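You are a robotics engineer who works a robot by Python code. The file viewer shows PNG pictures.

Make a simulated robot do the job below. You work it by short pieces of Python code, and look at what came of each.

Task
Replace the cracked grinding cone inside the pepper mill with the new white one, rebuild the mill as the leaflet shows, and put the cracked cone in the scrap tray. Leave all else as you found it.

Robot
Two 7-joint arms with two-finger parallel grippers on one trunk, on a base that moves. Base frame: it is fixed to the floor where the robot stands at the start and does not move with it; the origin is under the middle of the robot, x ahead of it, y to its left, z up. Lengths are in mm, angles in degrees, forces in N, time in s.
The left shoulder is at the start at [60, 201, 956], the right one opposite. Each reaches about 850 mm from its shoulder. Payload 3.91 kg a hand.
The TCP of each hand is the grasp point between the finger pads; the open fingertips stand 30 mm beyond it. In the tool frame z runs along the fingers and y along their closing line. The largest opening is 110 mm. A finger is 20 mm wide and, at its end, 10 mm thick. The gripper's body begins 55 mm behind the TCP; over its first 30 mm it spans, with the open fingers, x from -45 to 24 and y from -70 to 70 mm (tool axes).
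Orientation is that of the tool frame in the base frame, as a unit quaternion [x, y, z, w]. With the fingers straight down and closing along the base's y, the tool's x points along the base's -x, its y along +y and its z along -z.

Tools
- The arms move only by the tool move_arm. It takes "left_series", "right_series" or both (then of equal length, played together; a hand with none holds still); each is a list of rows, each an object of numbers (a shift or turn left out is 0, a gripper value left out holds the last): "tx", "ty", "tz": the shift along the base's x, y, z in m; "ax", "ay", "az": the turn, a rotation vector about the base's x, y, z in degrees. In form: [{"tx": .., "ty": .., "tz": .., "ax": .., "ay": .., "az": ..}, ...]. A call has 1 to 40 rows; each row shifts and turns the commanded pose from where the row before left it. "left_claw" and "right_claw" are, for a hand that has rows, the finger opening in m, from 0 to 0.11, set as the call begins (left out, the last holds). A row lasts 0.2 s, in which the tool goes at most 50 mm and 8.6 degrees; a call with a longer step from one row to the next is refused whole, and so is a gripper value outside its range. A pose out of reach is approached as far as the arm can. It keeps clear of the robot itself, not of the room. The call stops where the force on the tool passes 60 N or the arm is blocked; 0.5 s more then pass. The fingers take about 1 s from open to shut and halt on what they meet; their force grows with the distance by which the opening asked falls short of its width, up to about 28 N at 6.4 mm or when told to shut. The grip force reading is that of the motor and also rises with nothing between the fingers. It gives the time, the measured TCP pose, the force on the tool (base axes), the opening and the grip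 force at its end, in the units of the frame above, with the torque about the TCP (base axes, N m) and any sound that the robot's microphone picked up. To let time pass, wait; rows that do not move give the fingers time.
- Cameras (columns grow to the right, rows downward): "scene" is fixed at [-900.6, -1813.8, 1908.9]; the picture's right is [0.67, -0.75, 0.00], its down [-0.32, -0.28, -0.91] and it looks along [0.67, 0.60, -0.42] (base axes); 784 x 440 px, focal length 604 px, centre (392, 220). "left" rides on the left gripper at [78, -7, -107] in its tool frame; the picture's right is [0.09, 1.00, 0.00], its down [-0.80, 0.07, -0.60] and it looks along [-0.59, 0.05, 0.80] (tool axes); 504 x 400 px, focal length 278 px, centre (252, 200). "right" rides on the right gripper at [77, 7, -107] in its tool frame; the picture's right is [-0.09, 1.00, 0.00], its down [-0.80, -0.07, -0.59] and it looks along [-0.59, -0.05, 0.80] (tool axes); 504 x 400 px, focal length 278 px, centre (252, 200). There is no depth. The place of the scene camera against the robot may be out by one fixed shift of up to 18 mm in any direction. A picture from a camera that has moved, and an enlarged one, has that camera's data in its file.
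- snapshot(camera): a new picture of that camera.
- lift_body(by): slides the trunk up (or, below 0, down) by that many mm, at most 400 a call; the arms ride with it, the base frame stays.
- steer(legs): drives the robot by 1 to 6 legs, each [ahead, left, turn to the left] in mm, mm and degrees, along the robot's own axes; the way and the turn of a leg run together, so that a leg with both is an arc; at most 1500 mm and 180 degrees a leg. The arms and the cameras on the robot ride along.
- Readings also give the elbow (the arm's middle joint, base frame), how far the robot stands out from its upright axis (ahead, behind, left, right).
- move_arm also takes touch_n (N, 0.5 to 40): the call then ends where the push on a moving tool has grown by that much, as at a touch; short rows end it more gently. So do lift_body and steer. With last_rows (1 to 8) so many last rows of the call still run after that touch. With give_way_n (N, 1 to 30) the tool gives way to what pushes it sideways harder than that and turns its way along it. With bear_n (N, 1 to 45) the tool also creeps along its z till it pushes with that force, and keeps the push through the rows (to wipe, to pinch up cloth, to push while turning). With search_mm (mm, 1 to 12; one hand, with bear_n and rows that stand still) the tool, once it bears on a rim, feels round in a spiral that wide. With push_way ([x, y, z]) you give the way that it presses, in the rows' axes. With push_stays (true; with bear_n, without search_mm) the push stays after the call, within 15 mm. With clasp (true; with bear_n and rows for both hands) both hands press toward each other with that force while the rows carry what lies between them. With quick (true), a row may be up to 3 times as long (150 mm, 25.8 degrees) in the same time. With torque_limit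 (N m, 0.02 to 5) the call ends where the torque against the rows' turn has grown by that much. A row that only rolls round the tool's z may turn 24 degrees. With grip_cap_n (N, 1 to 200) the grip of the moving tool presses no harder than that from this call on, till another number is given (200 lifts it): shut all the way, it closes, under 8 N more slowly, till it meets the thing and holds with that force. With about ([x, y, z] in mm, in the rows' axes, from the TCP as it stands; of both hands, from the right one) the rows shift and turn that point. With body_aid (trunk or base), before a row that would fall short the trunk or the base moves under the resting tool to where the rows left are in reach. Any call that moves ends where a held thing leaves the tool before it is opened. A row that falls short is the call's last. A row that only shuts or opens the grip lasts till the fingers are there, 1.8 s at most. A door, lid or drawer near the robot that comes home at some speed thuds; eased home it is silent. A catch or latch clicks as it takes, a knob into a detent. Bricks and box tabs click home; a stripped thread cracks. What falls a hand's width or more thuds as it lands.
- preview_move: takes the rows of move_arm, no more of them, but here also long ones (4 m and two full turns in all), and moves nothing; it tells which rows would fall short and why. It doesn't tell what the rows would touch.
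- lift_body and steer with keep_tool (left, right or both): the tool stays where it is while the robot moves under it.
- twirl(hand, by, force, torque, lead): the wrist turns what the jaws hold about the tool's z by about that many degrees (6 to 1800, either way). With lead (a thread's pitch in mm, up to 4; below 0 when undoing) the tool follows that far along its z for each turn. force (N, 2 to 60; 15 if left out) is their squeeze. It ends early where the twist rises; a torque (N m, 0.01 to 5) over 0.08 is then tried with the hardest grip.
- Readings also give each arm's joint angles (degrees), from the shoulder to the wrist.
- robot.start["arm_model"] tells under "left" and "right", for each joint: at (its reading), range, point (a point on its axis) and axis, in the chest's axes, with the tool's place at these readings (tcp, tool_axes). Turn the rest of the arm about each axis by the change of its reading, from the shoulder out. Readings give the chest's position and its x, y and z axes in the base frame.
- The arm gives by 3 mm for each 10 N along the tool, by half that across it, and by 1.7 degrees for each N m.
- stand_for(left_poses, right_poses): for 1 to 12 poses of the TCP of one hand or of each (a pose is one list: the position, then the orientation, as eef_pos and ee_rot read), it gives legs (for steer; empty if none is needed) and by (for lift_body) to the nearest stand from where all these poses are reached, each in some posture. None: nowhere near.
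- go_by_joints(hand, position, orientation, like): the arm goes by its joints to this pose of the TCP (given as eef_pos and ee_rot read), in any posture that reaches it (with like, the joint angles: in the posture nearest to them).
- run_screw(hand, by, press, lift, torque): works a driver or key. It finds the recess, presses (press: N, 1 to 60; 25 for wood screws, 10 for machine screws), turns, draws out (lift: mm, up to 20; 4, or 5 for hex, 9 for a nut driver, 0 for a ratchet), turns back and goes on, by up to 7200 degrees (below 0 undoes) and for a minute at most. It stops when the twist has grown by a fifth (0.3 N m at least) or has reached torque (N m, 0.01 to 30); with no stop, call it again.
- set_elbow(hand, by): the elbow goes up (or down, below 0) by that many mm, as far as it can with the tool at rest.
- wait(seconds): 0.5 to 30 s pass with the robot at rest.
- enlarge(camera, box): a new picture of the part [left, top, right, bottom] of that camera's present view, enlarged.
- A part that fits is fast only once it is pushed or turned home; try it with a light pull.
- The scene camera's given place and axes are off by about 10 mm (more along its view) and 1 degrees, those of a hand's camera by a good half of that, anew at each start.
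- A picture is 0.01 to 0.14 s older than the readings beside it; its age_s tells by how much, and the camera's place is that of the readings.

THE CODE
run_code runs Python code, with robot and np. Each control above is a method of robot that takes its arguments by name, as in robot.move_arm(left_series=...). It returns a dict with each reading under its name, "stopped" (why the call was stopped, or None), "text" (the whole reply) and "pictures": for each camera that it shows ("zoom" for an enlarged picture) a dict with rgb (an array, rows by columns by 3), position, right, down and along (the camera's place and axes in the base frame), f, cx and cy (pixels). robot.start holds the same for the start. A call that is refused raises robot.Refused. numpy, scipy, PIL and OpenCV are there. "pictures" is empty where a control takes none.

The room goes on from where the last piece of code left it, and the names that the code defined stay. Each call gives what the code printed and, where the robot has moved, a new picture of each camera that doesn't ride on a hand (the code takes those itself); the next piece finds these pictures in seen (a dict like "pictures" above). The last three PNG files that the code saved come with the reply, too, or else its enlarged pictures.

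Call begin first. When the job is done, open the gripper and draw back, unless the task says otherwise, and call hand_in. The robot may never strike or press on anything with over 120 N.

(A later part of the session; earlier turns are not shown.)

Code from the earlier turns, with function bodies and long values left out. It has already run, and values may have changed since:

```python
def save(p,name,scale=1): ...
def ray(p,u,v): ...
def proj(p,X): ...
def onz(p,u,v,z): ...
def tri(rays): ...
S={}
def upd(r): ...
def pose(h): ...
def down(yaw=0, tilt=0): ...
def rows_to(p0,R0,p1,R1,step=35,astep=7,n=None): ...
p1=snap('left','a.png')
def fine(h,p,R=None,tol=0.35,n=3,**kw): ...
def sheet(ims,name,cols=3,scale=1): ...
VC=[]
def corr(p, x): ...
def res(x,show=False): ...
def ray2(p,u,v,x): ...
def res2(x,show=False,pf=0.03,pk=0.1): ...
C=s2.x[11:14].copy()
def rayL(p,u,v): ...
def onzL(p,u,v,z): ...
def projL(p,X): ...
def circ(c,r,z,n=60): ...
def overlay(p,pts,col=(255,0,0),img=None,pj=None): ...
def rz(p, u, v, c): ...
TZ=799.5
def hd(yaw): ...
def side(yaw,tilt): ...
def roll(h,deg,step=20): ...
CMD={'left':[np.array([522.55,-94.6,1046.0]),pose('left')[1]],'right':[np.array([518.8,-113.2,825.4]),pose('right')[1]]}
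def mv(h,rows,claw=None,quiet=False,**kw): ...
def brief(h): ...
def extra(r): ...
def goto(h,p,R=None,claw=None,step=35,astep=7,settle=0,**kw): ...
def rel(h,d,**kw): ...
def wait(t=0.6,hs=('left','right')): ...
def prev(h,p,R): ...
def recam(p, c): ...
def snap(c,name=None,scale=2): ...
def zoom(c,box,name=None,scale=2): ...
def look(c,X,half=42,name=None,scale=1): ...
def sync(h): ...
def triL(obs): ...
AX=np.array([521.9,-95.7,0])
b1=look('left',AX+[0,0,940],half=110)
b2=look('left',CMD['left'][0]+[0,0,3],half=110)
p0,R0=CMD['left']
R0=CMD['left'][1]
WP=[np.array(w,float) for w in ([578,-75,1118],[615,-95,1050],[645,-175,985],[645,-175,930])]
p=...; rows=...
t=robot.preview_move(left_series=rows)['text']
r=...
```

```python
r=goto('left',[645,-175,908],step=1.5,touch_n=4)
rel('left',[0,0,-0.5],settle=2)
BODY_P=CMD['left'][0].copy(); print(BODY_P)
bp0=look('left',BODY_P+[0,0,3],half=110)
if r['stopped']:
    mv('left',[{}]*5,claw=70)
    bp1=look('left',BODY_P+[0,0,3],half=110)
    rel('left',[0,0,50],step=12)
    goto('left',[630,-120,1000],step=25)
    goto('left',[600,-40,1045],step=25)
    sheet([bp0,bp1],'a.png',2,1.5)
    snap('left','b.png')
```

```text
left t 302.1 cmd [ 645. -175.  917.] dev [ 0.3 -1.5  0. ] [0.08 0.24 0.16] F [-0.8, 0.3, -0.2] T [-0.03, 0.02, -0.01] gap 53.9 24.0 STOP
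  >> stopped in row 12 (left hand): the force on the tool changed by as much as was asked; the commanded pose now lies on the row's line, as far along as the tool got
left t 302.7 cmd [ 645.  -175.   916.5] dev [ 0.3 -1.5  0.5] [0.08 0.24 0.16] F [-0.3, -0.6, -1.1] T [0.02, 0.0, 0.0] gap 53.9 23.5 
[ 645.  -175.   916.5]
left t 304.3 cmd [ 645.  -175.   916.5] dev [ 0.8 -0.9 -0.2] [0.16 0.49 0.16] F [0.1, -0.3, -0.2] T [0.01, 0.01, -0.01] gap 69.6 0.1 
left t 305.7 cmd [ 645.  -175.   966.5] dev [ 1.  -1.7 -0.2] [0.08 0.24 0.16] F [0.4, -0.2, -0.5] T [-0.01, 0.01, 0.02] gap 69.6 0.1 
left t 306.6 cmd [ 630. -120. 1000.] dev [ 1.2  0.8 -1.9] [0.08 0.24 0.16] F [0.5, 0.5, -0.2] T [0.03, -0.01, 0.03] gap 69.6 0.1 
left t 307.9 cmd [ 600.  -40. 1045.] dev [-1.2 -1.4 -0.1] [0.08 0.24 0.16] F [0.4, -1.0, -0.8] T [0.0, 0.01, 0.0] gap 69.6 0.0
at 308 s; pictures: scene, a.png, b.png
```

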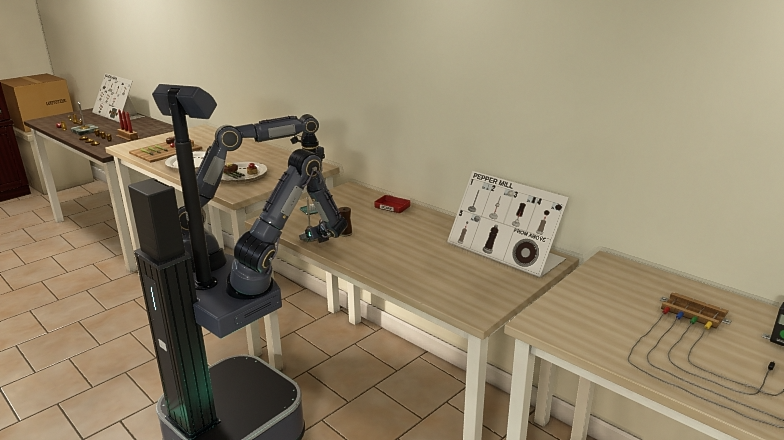

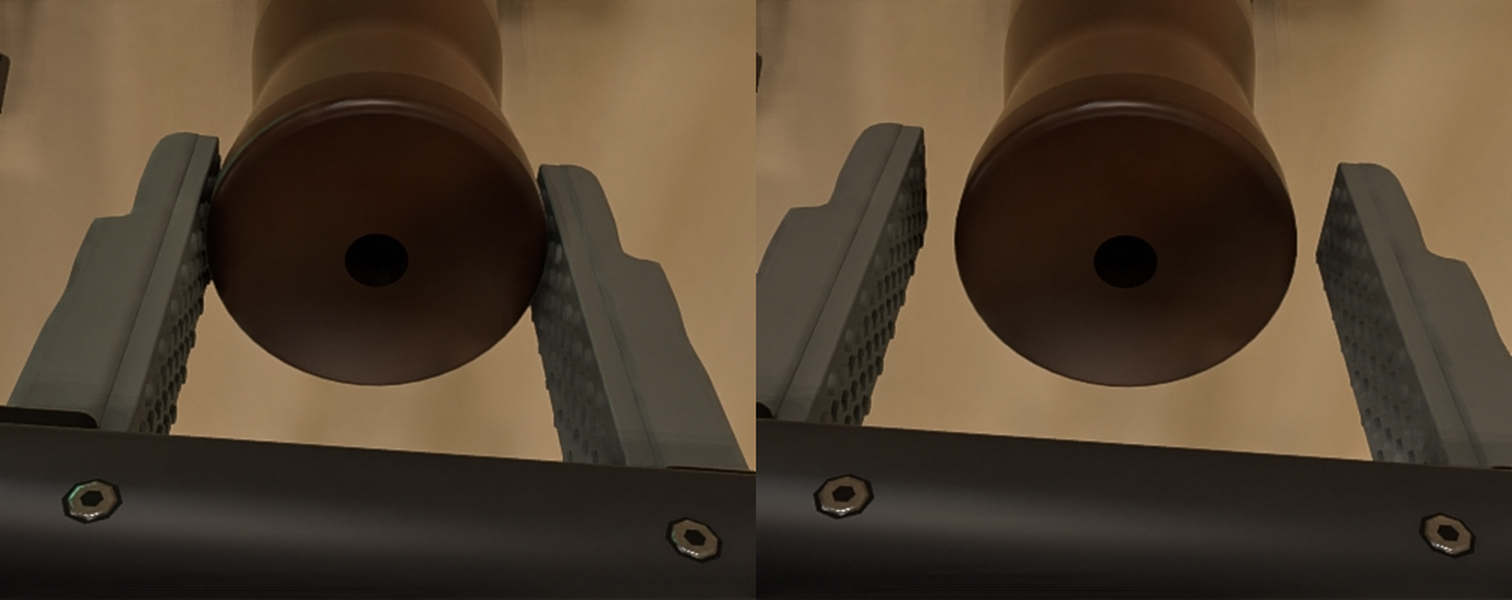

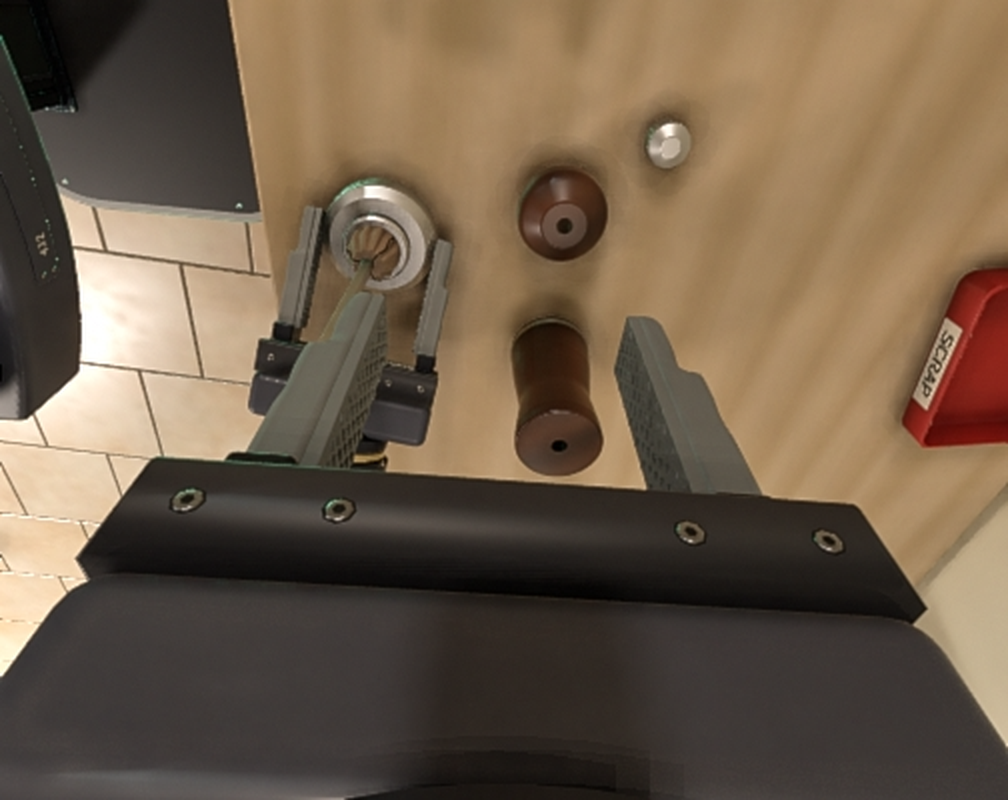

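```python
VS=[]
goto('left',[527,-140,1025],down(-90),settle=3)
VS.append(look('left',AX+[0,0,972],half=21))
VS.append(look('left',AX+[0,0,845],half=42))
goto('left',[527,-95,1025],down(-45))
goto('left',[560,-90,1025],down(0),settle=3)
VS.append(look('left',AX+[0,0,972],half=21))
VS.append(look('left',AX+[0,0,845],half=42))
sheet(VS,'a.png',2,1.5)
```

```text
left t 309.4 cmd [ 527. -140. 1025.] dev [-0.1 -1.9  0.3] [0.08 0.24 0.16] F [0.3, -0.6, 0.0] T [-0.01, 0.01, 0.0] gap 69.6 0.1 
left t 311.3 cmd [ 527.  -95. 1025.] dev [ 1.  -1.3  0.3] [0.15 0.06 0.33] F [-0.6, 0.0, 1.0] T [-0.02, 0.0, 0.01] gap 69.6 0.0 
left t 313.4 cmd [ 560.  -90. 1025.] dev [ 0.  -1.   0.7] [ 0.34 -0.    0.  ] F [0.8, -0.3, 0.0] T [-0.02, 0.01, 0.04] gap 69.6 0.0
at 313 s; pictures: scene, a.png
```

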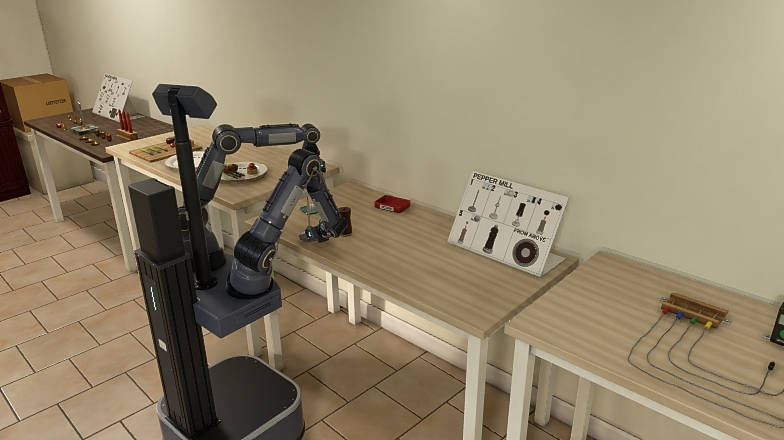

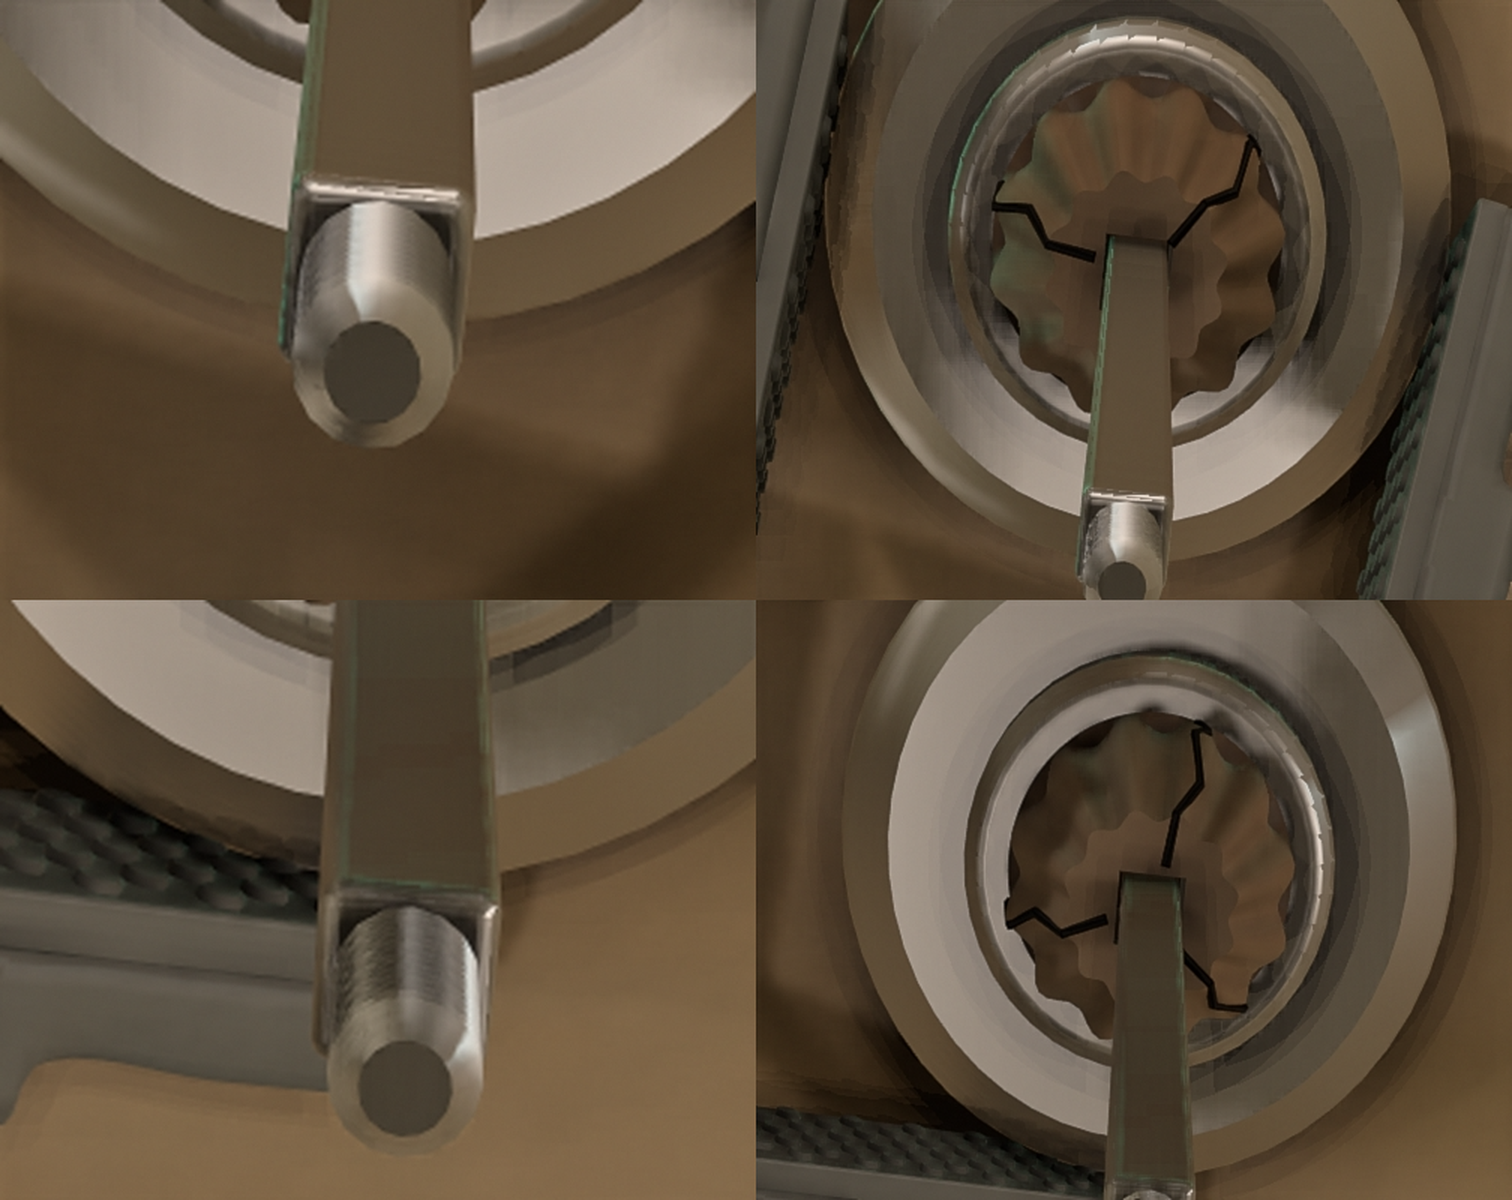

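```python
def edge(p,a,b,z,s=1.5):
    A=onzL(p,a[0]/s,a[1]/s,z);B=onzL(p,b[0]/s,b[1]/s,z);D=B-A
    print(A.round(2),B.round(2),'len',np.linalg.norm(D).round(2),'ang',((np.degrees(np.arctan2(D[1],D[0]))+45)%90-45).round(1))
edge(VS[0],(305,183),(459,194),970); edge(VS[0],(294,195),(282,340),970); edge(VS[0],(474,205),(461,355),970)
edge(VS[2],(335,288),(492,299),970); edge(VS[2],(321,300),(313,440),970)
edge(VS[0],(293,195),(474,208),970)
edge(VS[1],(351,234),(412,240),850); edge(VS[3],(364,272),(431,279),850)
print(onzL(VS[0],372/1.5,372/1.5,983.6),onzL(VS[2],405/1.5,489/1.5,983.6))
triL([(VS[0],(372/1.5,372/1.5)),(VS[2],(405/1.5,489/1.5))])
```

```text
[519.28 -93.   970.  ] [524.2  -92.84 970.  ] len 4.93 ang 1.8
[518.96 -93.39 970.  ] [518.95 -97.75 970.  ] len 4.36 ang -0.2
[524.72 -93.12 970.  ] [524.78 -97.64 970.  ] len 4.52 ang 0.8
[522.02 -96.98 970.  ] [521.89 -91.84 970.  ] len 5.15 ang 1.4
[522.43 -97.41 970.  ] [526.88 -97.32 970.  ] len 4.45 ang 1.1
[518.93 -93.39 970.  ] [524.73 -93.21 970.  ] len 5.8 ang 1.8
[518.28 -89.19 850.  ] [524.69 -89.12 850.  ] len 6.41 ang 0.7
[518.96 -97.81 850.  ] [518.98 -90.66 850.  ] len 7.15 ang -0.1
[521.8127353  -95.58902278 983.6       ] [524.48356928 -94.47085652 983.6       ]
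[522.04 -94.32 991.35] [0.47 0.47]
at 313 s; pictures: none, as the robot has not moved
```

```python
def prevpath(h,W,n=3):
    p,R=CMD[h]; rows=[]
    for w,Rw in W:
        w=np.array(w,float); rows+=rows_to(p,R,w,Rw,n=n); p,R=w,Rw
    print(robot.preview_move(**{h+'_series':rows})['text'])
LT=60
def tcp_for(c,zbot,yaw,h=17,clr=3):
    # c: cone axis xy; zbot: z of cone's underside; lowest finger corner is clr above it
    t=np.radians(LT); return np.array([c[0],c[1],zbot+clr+30*np.cos(t)+10*np.sin(t)])-h*hd(yaw)
Rm=side(-89,LT); Rc=side(-13,LT)
W=[([540,30,1060],down(45)),([530,60,1050],down(91)),([522,20,960],Rm),(tcp_for(AX,828,-89),Rm),(tcp_for(AX,1000,-89),Rm),([620,60,1000],side(-45,LT)),(tcp_for([725,203],900,-5),side(-5,LT)),(tcp_for([725,203],800,-5),side(-5,LT)),(tcp_for(C,850,-13),Rc),(tcp_for(C,803,-13),Rc),([620,60,1020],side(-45,LT)),(tcp_for(AX,1000,-89),Rm),(tcp_for(AX,828,-89),Rm)]
prevpath('left',W)
# ridges of the new cone
for q in [(245,183),(277,190),(303,207),(319,233),(212,187),(185,206),(165,238),(240,297),(275,293)]:
    X=onzL(VC[0],*q,C[2])-onzL(VC[0],242,241.7,C[2]); print(round(np.degrees(np.arctan2(X[1],X[0]))%30,1),round(np.linalg.norm(X),1),end='; ')
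```

```text
every row is in reach
2.9 9.2; 8.3 9.3; 13.1 9.3; 15.3 9.6; 27.9 9.2; 26.5 8.8; 3.1 9.5; 3.5 9.4; 1.4 9.5;
at 313 s; pictures: scene
```

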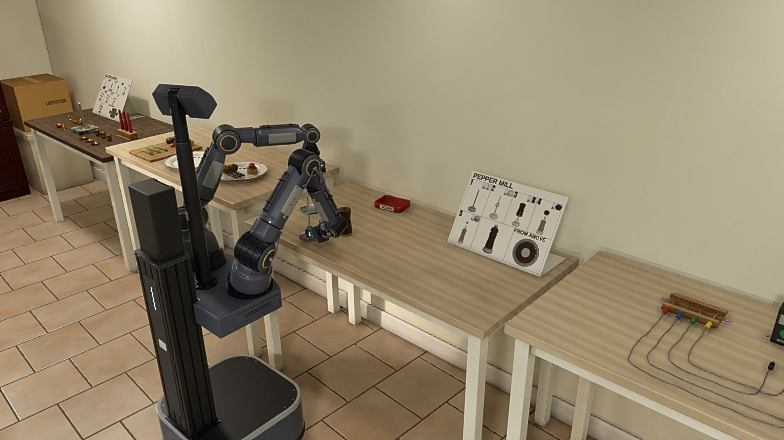

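```python
goto('left',[540,30,1060],down(45),claw=50)
goto('left',[530,60,1050],down(91))
goto('left',[522,30,960],Rm)
print(S['left_joint angles'],S['left_elbow'])
goto('left',tcp_for(AX,828,-89)-45*hd(-89)+[0,0,15],Rm,step=20,settle=3)
print(S['left_joint angles'],S['left_elbow'])
o0=look('left',AX+[0,0,838],half=70,name='a.png',scale=2); save(o0['full'],'b.png',2)
snap('right','c.png')
```

```text
left t 315.4 cmd [ 540.   30. 1060.] dev [-1.5 -2.2  0.1] [-0.26  0.02  0.18] F [1.0, -0.9, 0.2] T [0.0, 0.02, -0.04] gap 49.8 0.1 
left t 317.3 cmd [ 530.   60. 1050.] dev [-2.  -1.5 -0.2] [ 0.08 -0.08  0.13] F [0.2, 0.1, -0.2] T [-0.02, 0.01, -0.03] gap 49.8 0.0 
left t 319.5 cmd [522.  30. 960.] dev [-0.4 -2.5 -1.4] [-0.21  0.17  0.12] F [0.8, -0.3, 1.0] T [0.01, -0.02, -0.02] gap 49.8 0.1 
[-24.7, 28.3, -39.2, 102.4, 59.0, 77.2, 52.5] [273.0, 170.3, 1258.5]
left t 321.5 cmd [520.8 -33.7 869.7] dev [ 0.3 -1.4 -0.1] [-0.05  0.25  0.07] F [0.7, 0.0, 0.1] T [0.02, 0.02, -0.02] gap 49.8 0.1 
[-23.0, 40.5, -31.5, 107.2, 70.6, 66.6, 40.0] [331.0, 141.2, 1225.4]
at 321 s; pictures: scene, a.png, b.png, c.png
```

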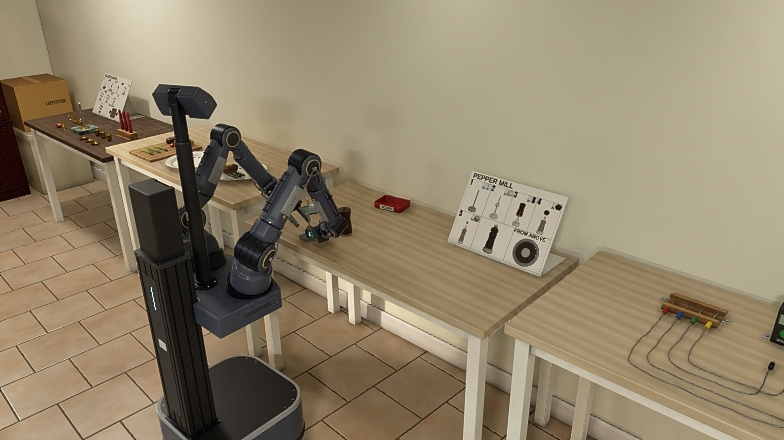

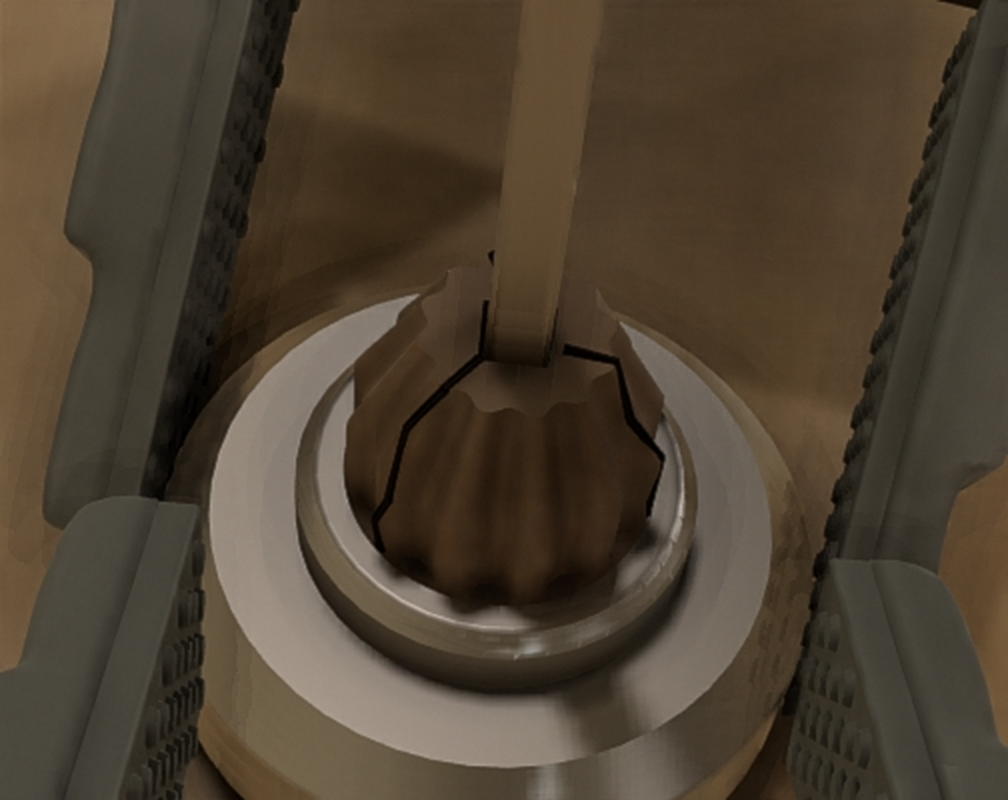

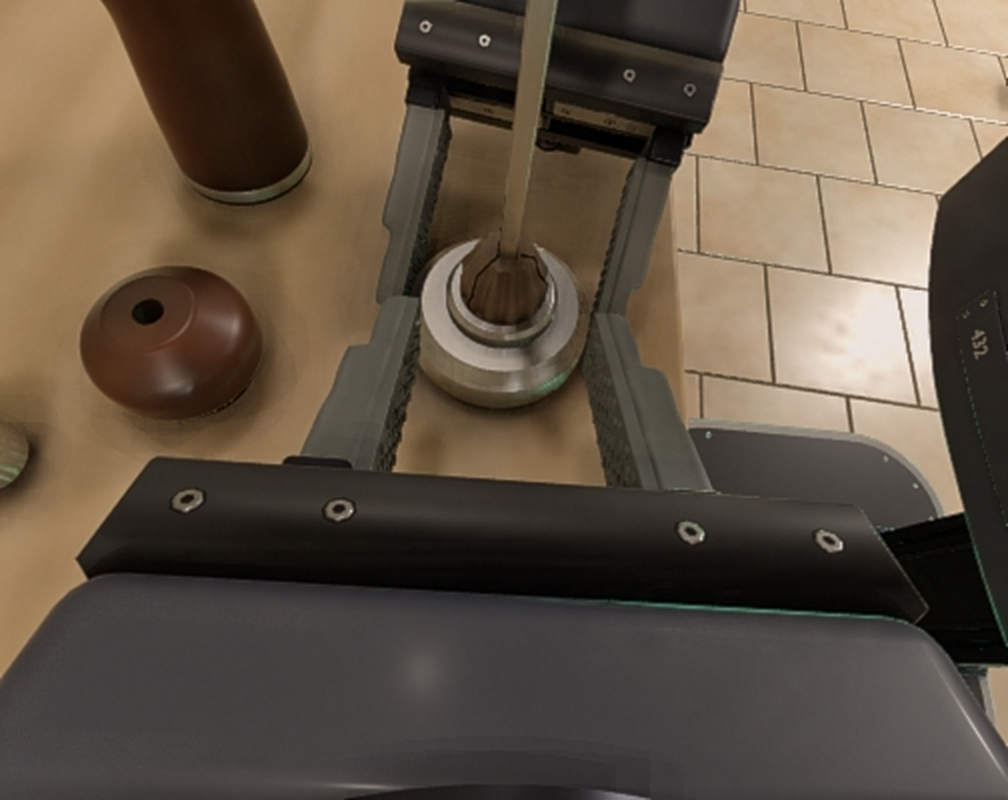

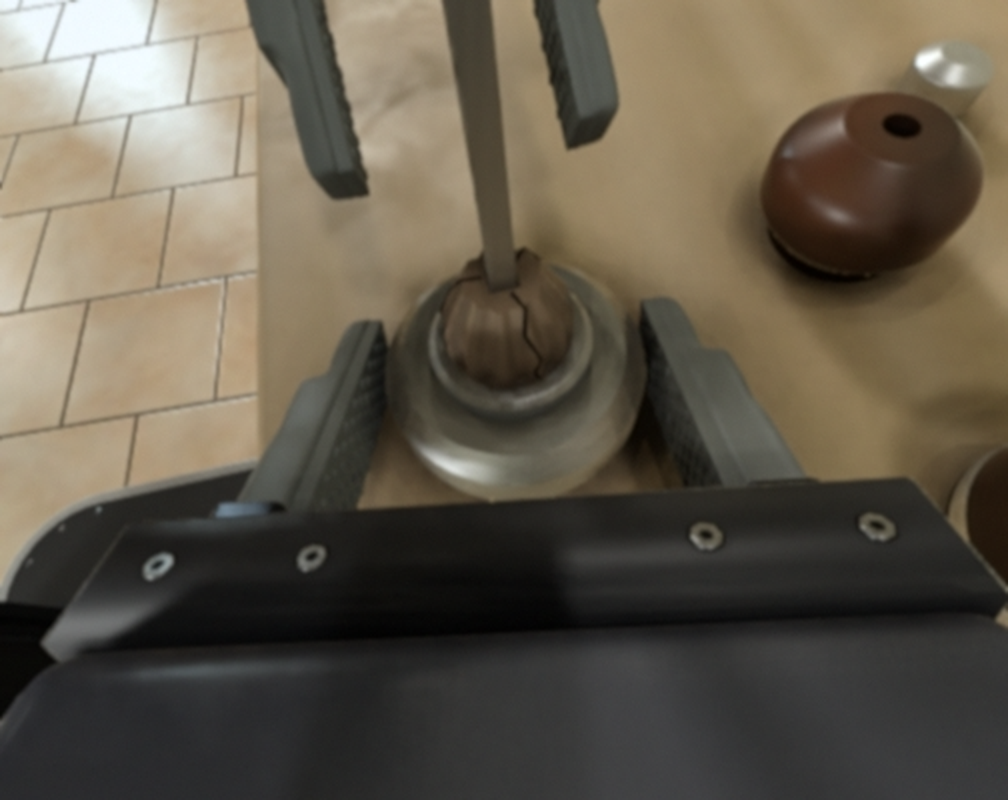

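```python
def fitcirc(p,pts,z,s=2):
    Q=np.array([onzL(p,a/s,b/s,z) for a,b in pts]); A=np.c_[2*Q[:,:2],np.ones(len(Q))]; x=np.linalg.lstsq(A,(Q[:,:2]**2).sum(1),rcond=None)[0]
    return x[:2].round(2),np.sqrt(x[2]+x[0]**2+x[1]**2).round(2)
top=[(410,295),(300,345),(235,425),(209,520),(240,630),(340,725),(490,768),(640,730),(740,640),(770,540),(740,430),(680,365)]
for z in(819.5,): print('base top',fitcirc(o0,top,z))
boss=[(352,372),(318,430),(315,500),(360,570),(440,618),(510,628),(600,605),(660,550),(681,480)]
for z in(825,827,829): print('boss',z,fitcirc(o0,boss,z))
ctop=[(447,275),(415,305),(425,345),(445,385),(487,411),(533,414),(578,405),(612,370),(620,325),(600,290)]
for z in(848,850,852): print('cone top',z,fitcirc(o0,ctop,z))
```

```text
base top (array([521.48, -94.67]), np.float64(30.11))
boss 825 (array([521.46, -96.7 ]), np.float64(19.37))
boss 827 (array([521.52, -95.26]), np.float64(19.14))
boss 829 (array([521.58, -93.82]), np.float64(18.9))
cone top 848 (array([521.14, -95.75]), np.float64(9.57))
cone top 850 (array([521.22, -94.1 ]), np.float64(9.43))
cone top 852 (array([521.3 , -92.44]), np.float64(9.3))
at 321 s; pictures: none, as the robot has not moved
```

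```python
AB=np.array([521.6,-95.0,0]); ZB=827.5
G=tcp_for(AB,ZB,-89,h=18,clr=2.5)
goto('left',G+[0,0,6],Rm,claw=44,step=6,touch_n=4)
goto('left',G,Rm,step=2,touch_n=4)
wait(0.5,['left'])
o1=look('left',AB+[0,0,840],half=60)
mv('left',[{}]*6,claw=0,grip_cap_n=5)
mv('left',[{}]*3,claw=0,grip_cap_n=14)
wait(0.5)
o2=look('left',AB+[0,0,840],half=60)
sheet([o1,o2],'a.png',2,1.5)
zr=look('right',AB+[0,0,840],half=70,name='b.png',scale=1.5)
```

```text
left t 323.6 cmd [521.3 -77.  859.7] dev [ 2.5 -1.4  0.4] [-0.1   0.29  0.14] F [0.0, -0.3, -0.5] T [0.03, 0.02, 0.01] gap 43.9 0.1 
left t 324.6 cmd [521.3 -77.  853.7] dev [ 1.2 -0.3 -0.1] [-0.1   0.37  0.28] F [0.1, 0.5, -0.3] T [0.0, -0.01, -0.03] gap 43.9 0.0 
left t 325.1 cmd [521.3 -77.  853.7] dev [ 0.7 -0.4  0.3] [-0.03  0.36  0.1 ] F [-0.1, -0.8, 0.3] T [0.05, 0.01, -0.02] gap 43.9 0.1 
left t 327.9 cmd [521.3 -77.  853.7] dev [ 0.7 -1.5 -0.3] [-0.17  0.36  0.1 ] F [-0.6, -1.1, 2.9] T [-0.05, 0.06, 0.01] gap 30.2 6.1 
left t 328.7 cmd [521.3 -77.  853.7] dev [ 1.1 -1.6 -0.1] [-0.06  0.39 -0.01] F [-0.2, 0.1, -0.1] T [0.01, 0.03, -0.01] gap 30.1 12.7 
left t 329.2 cmd [521.3 -77.  853.7] dev [ 1.1 -1.6 -0.1] [-0.21  0.4   0.17] F [-0.8, -0.1, -0.3] T [0.02, -0.02, -0.01] gap 30.1 13.2 
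right t 329.2 cmd [ 518.8 -113.2  825.4] dev [0.1 2.3 1.2] [-0.5   0.17  0.27] F [-0.1, -0.4, 0.1] T [0.08, 0.05, -0.01] gap 71.1 27.3
at 329 s; pictures: scene, a.png, b.png
```

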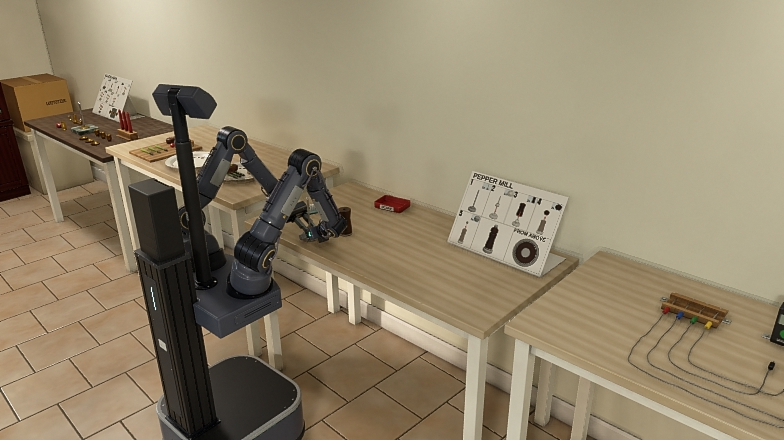

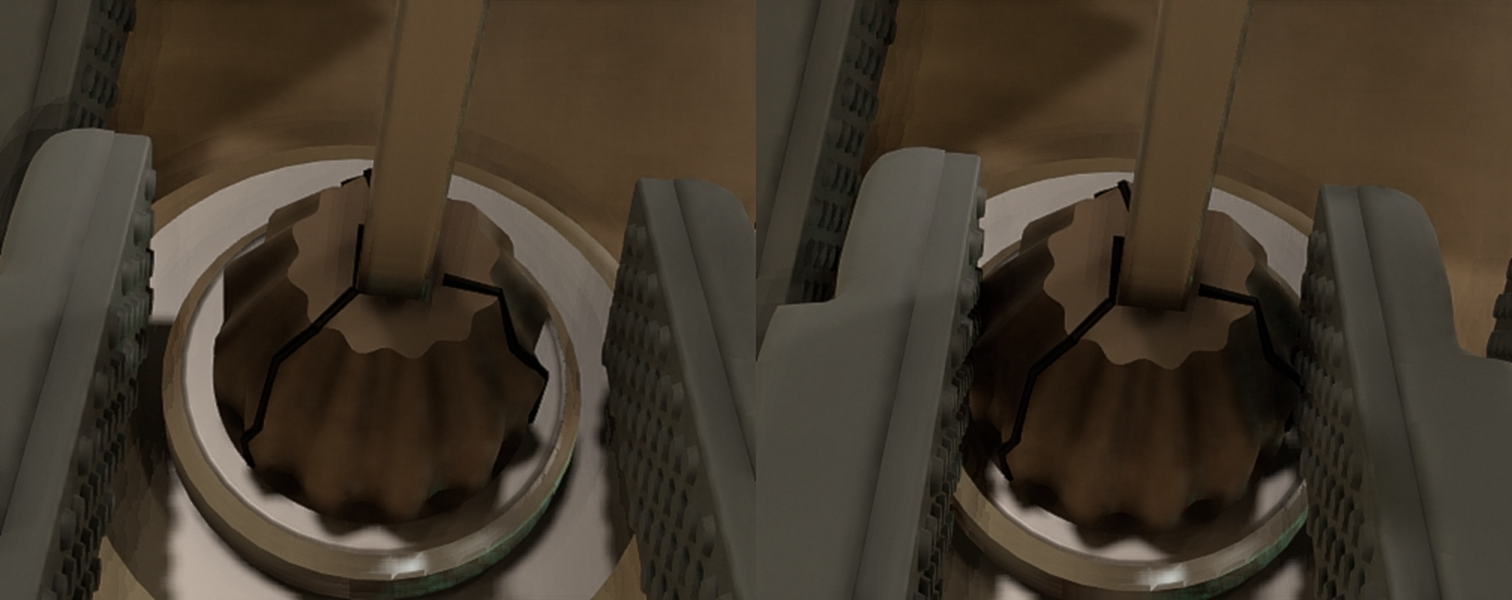

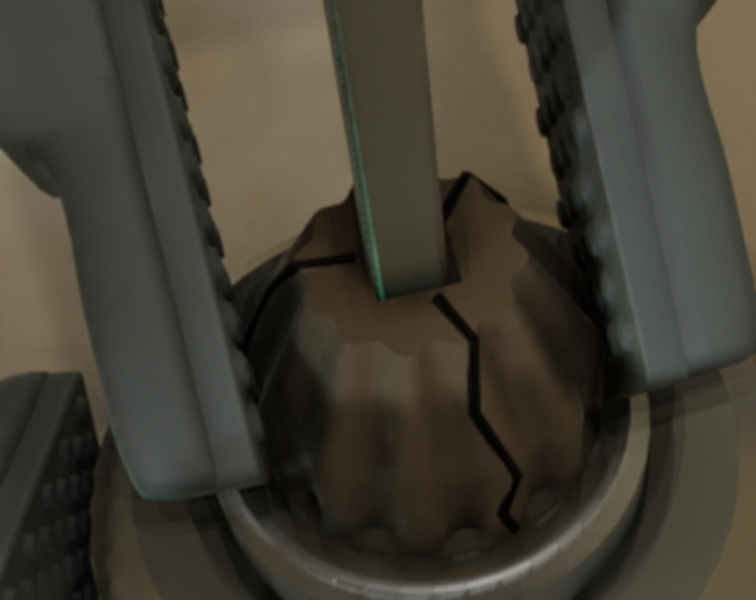

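```python
OLD_G=CMD['left'][0].copy()
def cone_pt(dz=0):
    return CMD['left'][0]+(AB+[0,0,ZB+22+dz]-OLD_G)
REF=[]
for dz,dy in [(6,0),(30,-0.1),(40,-0.2),(44,-0.2)]:
    r=rel('left',[0.0,dy,dz],step=2 if dz<10 else 4,touch_n=5)
    if r['stopped']: break
wait(0.5)
REF.append(look('left',cone_pt(-8),half=60))
print(S['left_joint angles'])
save(REF[0],'a.png',1.5)
```

```text
left t 330.2 cmd [521.3 -77.  859.7] dev [-0.7 -0.8  0.1] [-0.1   0.43  0.06] F [0.4, -0.5, 0.0] T [0.0, -0.02, 0.04] gap 30.1 13.1 
left t 332.3 cmd [521.3 -77.1 889.7] dev [ 0.  -0.4  1.2] [-0.1   0.43  0.06] F [0.8, -0.5, -0.4] T [0.03, 0.0, 0.02] gap 30.1 13.7 
left t 334.9 cmd [521.3 -77.3 929.7] dev [ 1.  -0.8 -0.5] [-0.06  0.33  0.21] F [0.7, 0.5, 0.0] T [-0.01, -0.03, 0.01] gap 30.1 13.0 
left t 337.7 cmd [521.3 -77.5 973.7] dev [-1.1  0.9  1.3] [-0.03  0.36  0.1 ] F [0.3, -0.6, -0.5] T [-0.01, -0.05, 0.03] gap 30.1 12.6 
left t 338.2 cmd [521.3 -77.5 973.7] dev [-1.1  0.9  1.3] [-0.17  0.36  0.1 ] F [1.6, 0.0, -0.7] T [-0.01, -0.01, 0.02] gap 30.1 12.6 
right t 338.2 cmd [ 518.8 -113.2  825.4] dev [0.1 2.4 1.2] [-0.46  0.12  0.33] F [-0.9, -1.0, 0.3] T [0.0, -0.02, 0.02] gap 71.1 26.9 
[-35.4, 30.0, -33.1, 102.8, 64.8, 65.5, 60.8]
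at 338 s; pictures: scene, a.png
```

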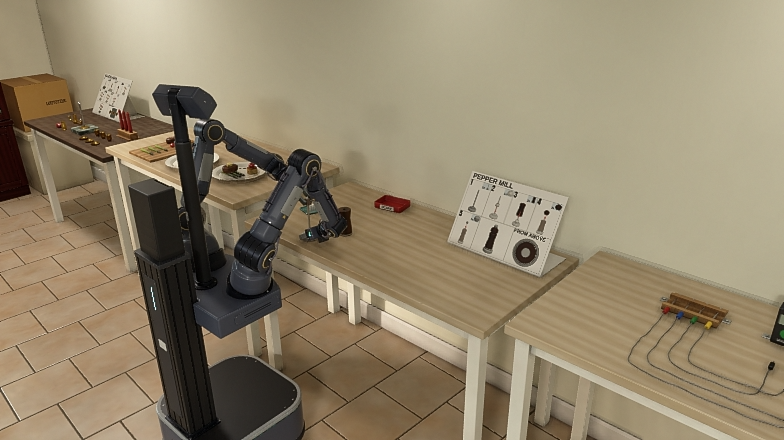

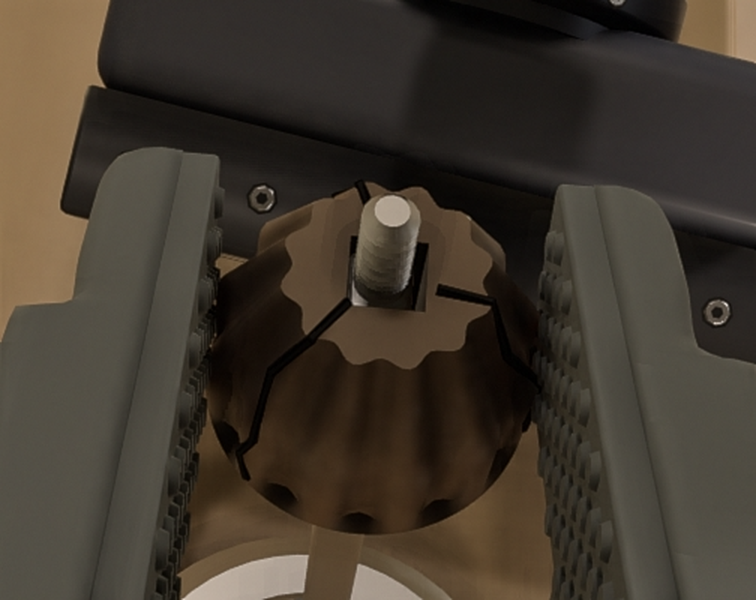

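```python
r=rel('left',[0,0,13],step=2,touch_n=5,settle=2)
REF.append(look('left',cone_pt(-8),half=60))
r=rel('left',[0,0,25],step=3,touch_n=5,settle=2)
REF.append(look('left',cone_pt(-8),half=60))
OLD_TOP=CMD['left'][0].copy()
zs1=look('scene',AX+[0,0,975],half=25,name='b.png',scale=1.3)
r=rel('left',[0,0,6],step=3)
r=rel('left',[0,35,-6],step=10,settle=3)
REF.append(look('left',AX+[0,10,985],half=60))
sheet(REF,'a.png',2,1.3)
```

```text
left t 340.2 cmd [521.3 -77.5 986.7] dev [0.2 0.6 0.4] [-0.21  0.31  0.03] F [0.4, -1.4, -0.1] T [0.0, 0.02, -0.01] gap 30.1 12.8 
left t 342.6 cmd [ 521.3  -77.5 1011.7] dev [-0.1  0.1  0.8] [-0.21  0.31  0.03] F [0.0, -0.8, -0.6] T [-0.01, 0.01, 0.02] gap 30.1 12.9 
left t 343.3 cmd [ 521.3  -77.5 1017.7] dev [ 0.2  0.6 -0.4] [-0.1   0.43  0.06] F [-0.5, -0.2, 0.3] T [0.0, -0.01, 0.01] gap 30.1 13.4 
left t 344.8 cmd [ 521.3  -42.5 1011.7] dev [ 0.8 -0.2 -0.8] [-0.28  0.38 -0.01] F [-0.6, -0.3, -0.5] T [-0.01, 0.0, -0.01] gap 30.1 13.1
at 345 s; pictures: scene, b.png, a.png
```

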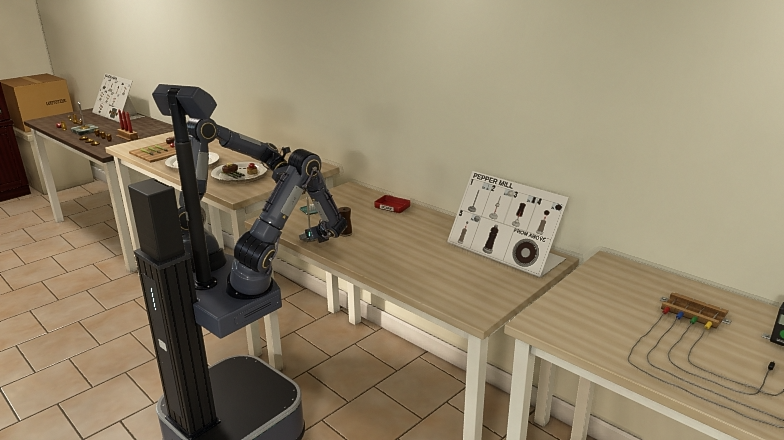

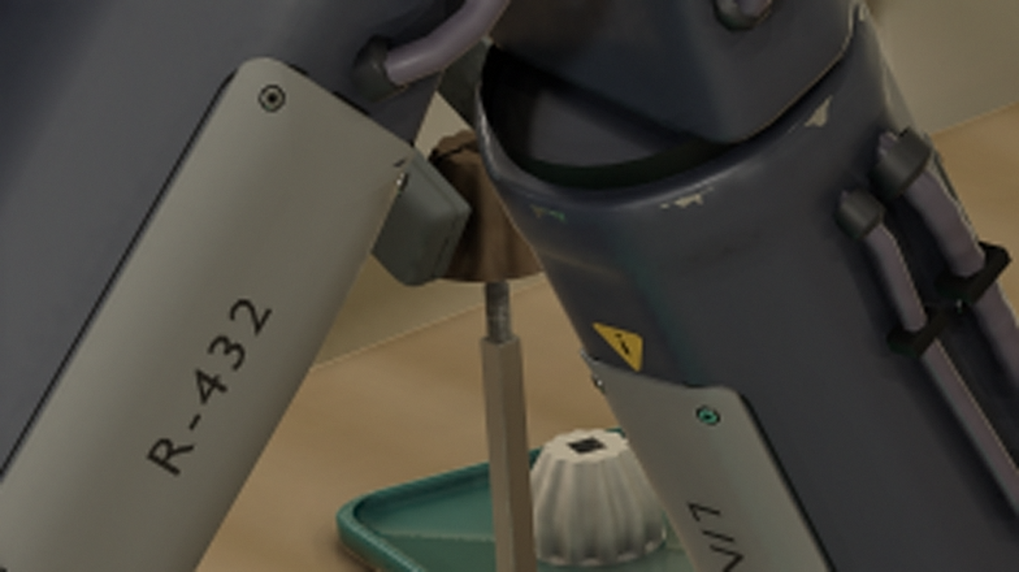

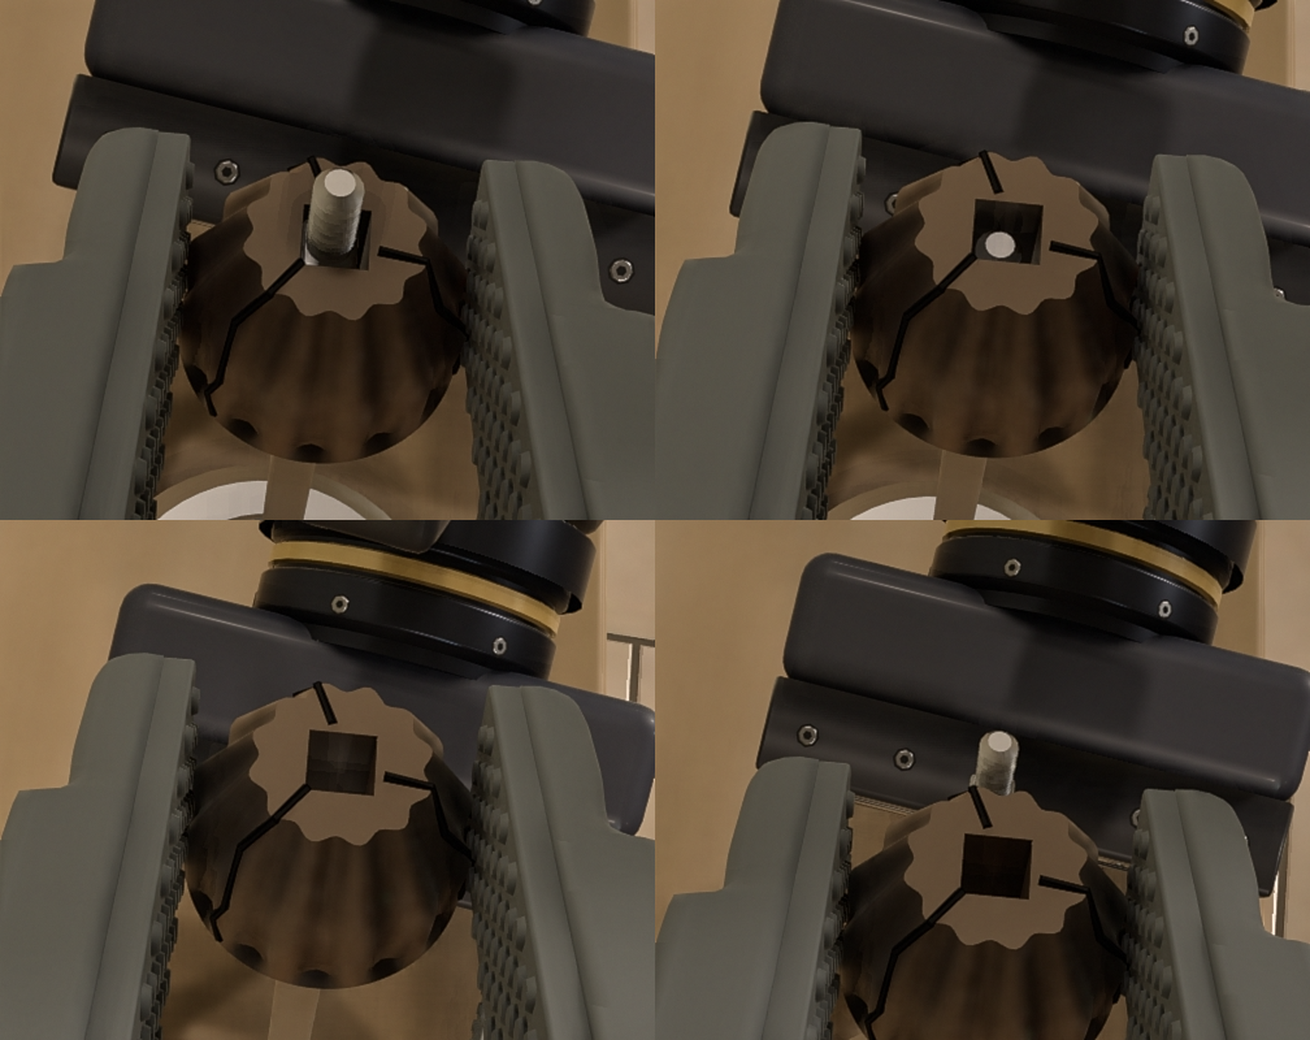

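```python
goto('left',[540,0,1020],side(-80,LT),step=25)
goto('left',[620,80,1000],side(-45,LT),step=25,astep=5)
print(S['left_joint angles'],S['left_elbow'])
OLD_XY=np.array([725,200.])
goto('left',tcp_for(OLD_XY,880,-10,h=18,clr=2.5),side(-10,LT),step=25,astep=5,settle=2)
print(S['left_joint angles'],S['left_elbow'])
pq=snap('left','a.png')
```

```text
left t 345.7 cmd [ 540.    0. 1020.] dev [ 1.7 -1.5 -0.2] [0.01 0.17 0.02] F [0.2, -0.8, -0.5] T [0.0, 0.04, -0.06] gap 30.1 13.2 
left t 348.4 cmd [ 620.   80. 1000.] dev [-1.  -0.5 -0.3] [-0.23  0.19 -0.13] F [0.1, -0.3, -0.9] T [0.02, 0.01, 0.02] gap 30.1 12.9 
[-32.6, 21.0, -44.6, 104.7, 73.6, 43.5, 72.1] [233.0, 178.7, 1277.6]
left t 350.5 cmd [707.3 203.1 906.2] dev [-0.4  1.   2.6] [-0.06 -0.23  0.44] F [-0.8, -0.3, -0.6] T [0.02, 0.03, 0.0] gap 30.0 13.3 
[-21.2, 37.6, -44.8, 100.8, 120.0, 28.8, 49.5] [323.3, 152.4, 1235.0]
at 351 s; pictures: scene, a.png
```

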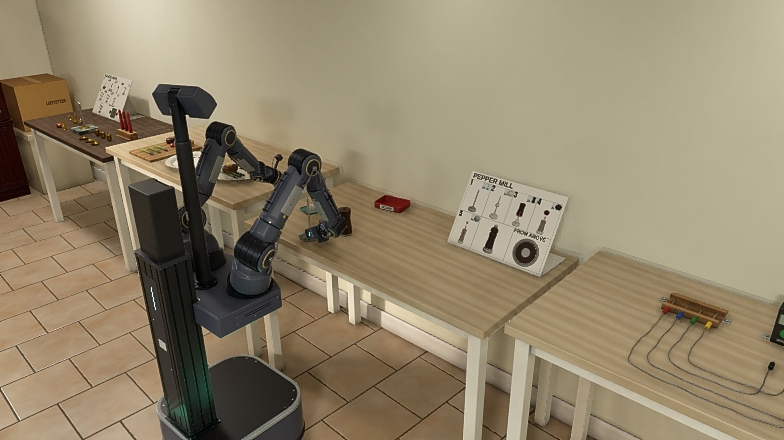

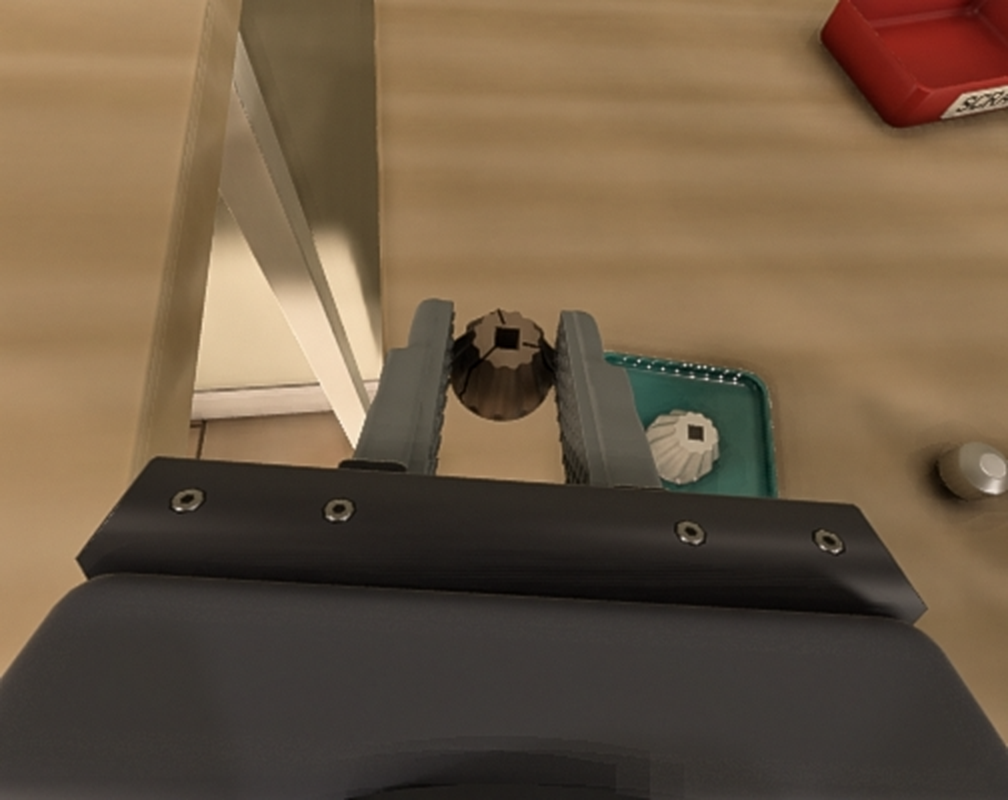

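```python
print('edge',onzL(pq,380/2,300/2,TZ),onzL(pq,377/2,100/2,TZ))
print('tray',onzL(pq,765/2,375/2,806),onzL(pq,600/2,352/2,806),[onzL(p1,u/2,v/2,806).round() for u,v in[(563,298),(651,323),(612,404),(526,378)]] if 'pose' in p1 else '')
print('scrap',onzL(pq,895/2,127/2,TZ),onzL(pq,820/2,40/2,TZ))
R0=side(-10,LT)
goto('left',tcp_for(OLD_XY,812,-10,h=18,clr=2.5),R0,step=15,touch_n=5)
r=goto('left',tcp_for(OLD_XY,794,-10,h=18,clr=2.5),R0,step=1.5,touch_n=3)
rel('left',[0,0,-0.5],settle=2)
OLD_P=CMD['left'][0].copy(); print(OLD_P,S['left_joint angles'])
q0=look('left',np.r_[OLD_XY,812],half=70,name='a.png',scale=1.5)
```

```text
edge [806.86994564 246.41721608 799.5       ] [953.64255664 244.78320604 799.5       ]
tray [746.75996579  62.15593821 806.        ] [765.57929803 142.20065639 806.        ] [array([662.,  85., 806.]), array([679., 168., 806.]), array([772., 152., 806.]), array([749.,  62., 806.])]
scrap [925.43223051 -99.06585244 799.5       ] [1017.18868574  -79.15695619  799.5       ]
left t 353.6 cmd [707.3 203.1 838.2] dev [-1.1  1.8  4. ] [-0.16 -0.22  0.38] F [0.2, 0.3, -1.1] T [0.0, 0.0, 0.01] gap 30.0 13.2 
left t 356.8 cmd [707.3 203.1 824.4] dev [-0.5  0.3  0. ] [-0.16 -0.22  0.38] F [-0.7, 0.1, 1.5] T [0.0, -0.01, 0.02] gap 30.0 13.1 STOP
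  >> stopped in row 12 (left hand): the force on the tool changed by as much as was asked; the commanded pose now lies on the row's line, as far along as the tool got
left t 357.5 cmd [707.3 203.1 823.9] dev [-0.5  0.3  0.6] [-0.16 -0.22  0.38] F [0.7, 0.0, -0.9] T [0.0, 0.05, 0.02] gap 30.0 12.9 
[707.27346045 203.1256672  823.9       ] [-17.1, 50.7, -45.3, 101.3, 135.7, 39.9, 38.3]
at 358 s; pictures: scene, a.png
```

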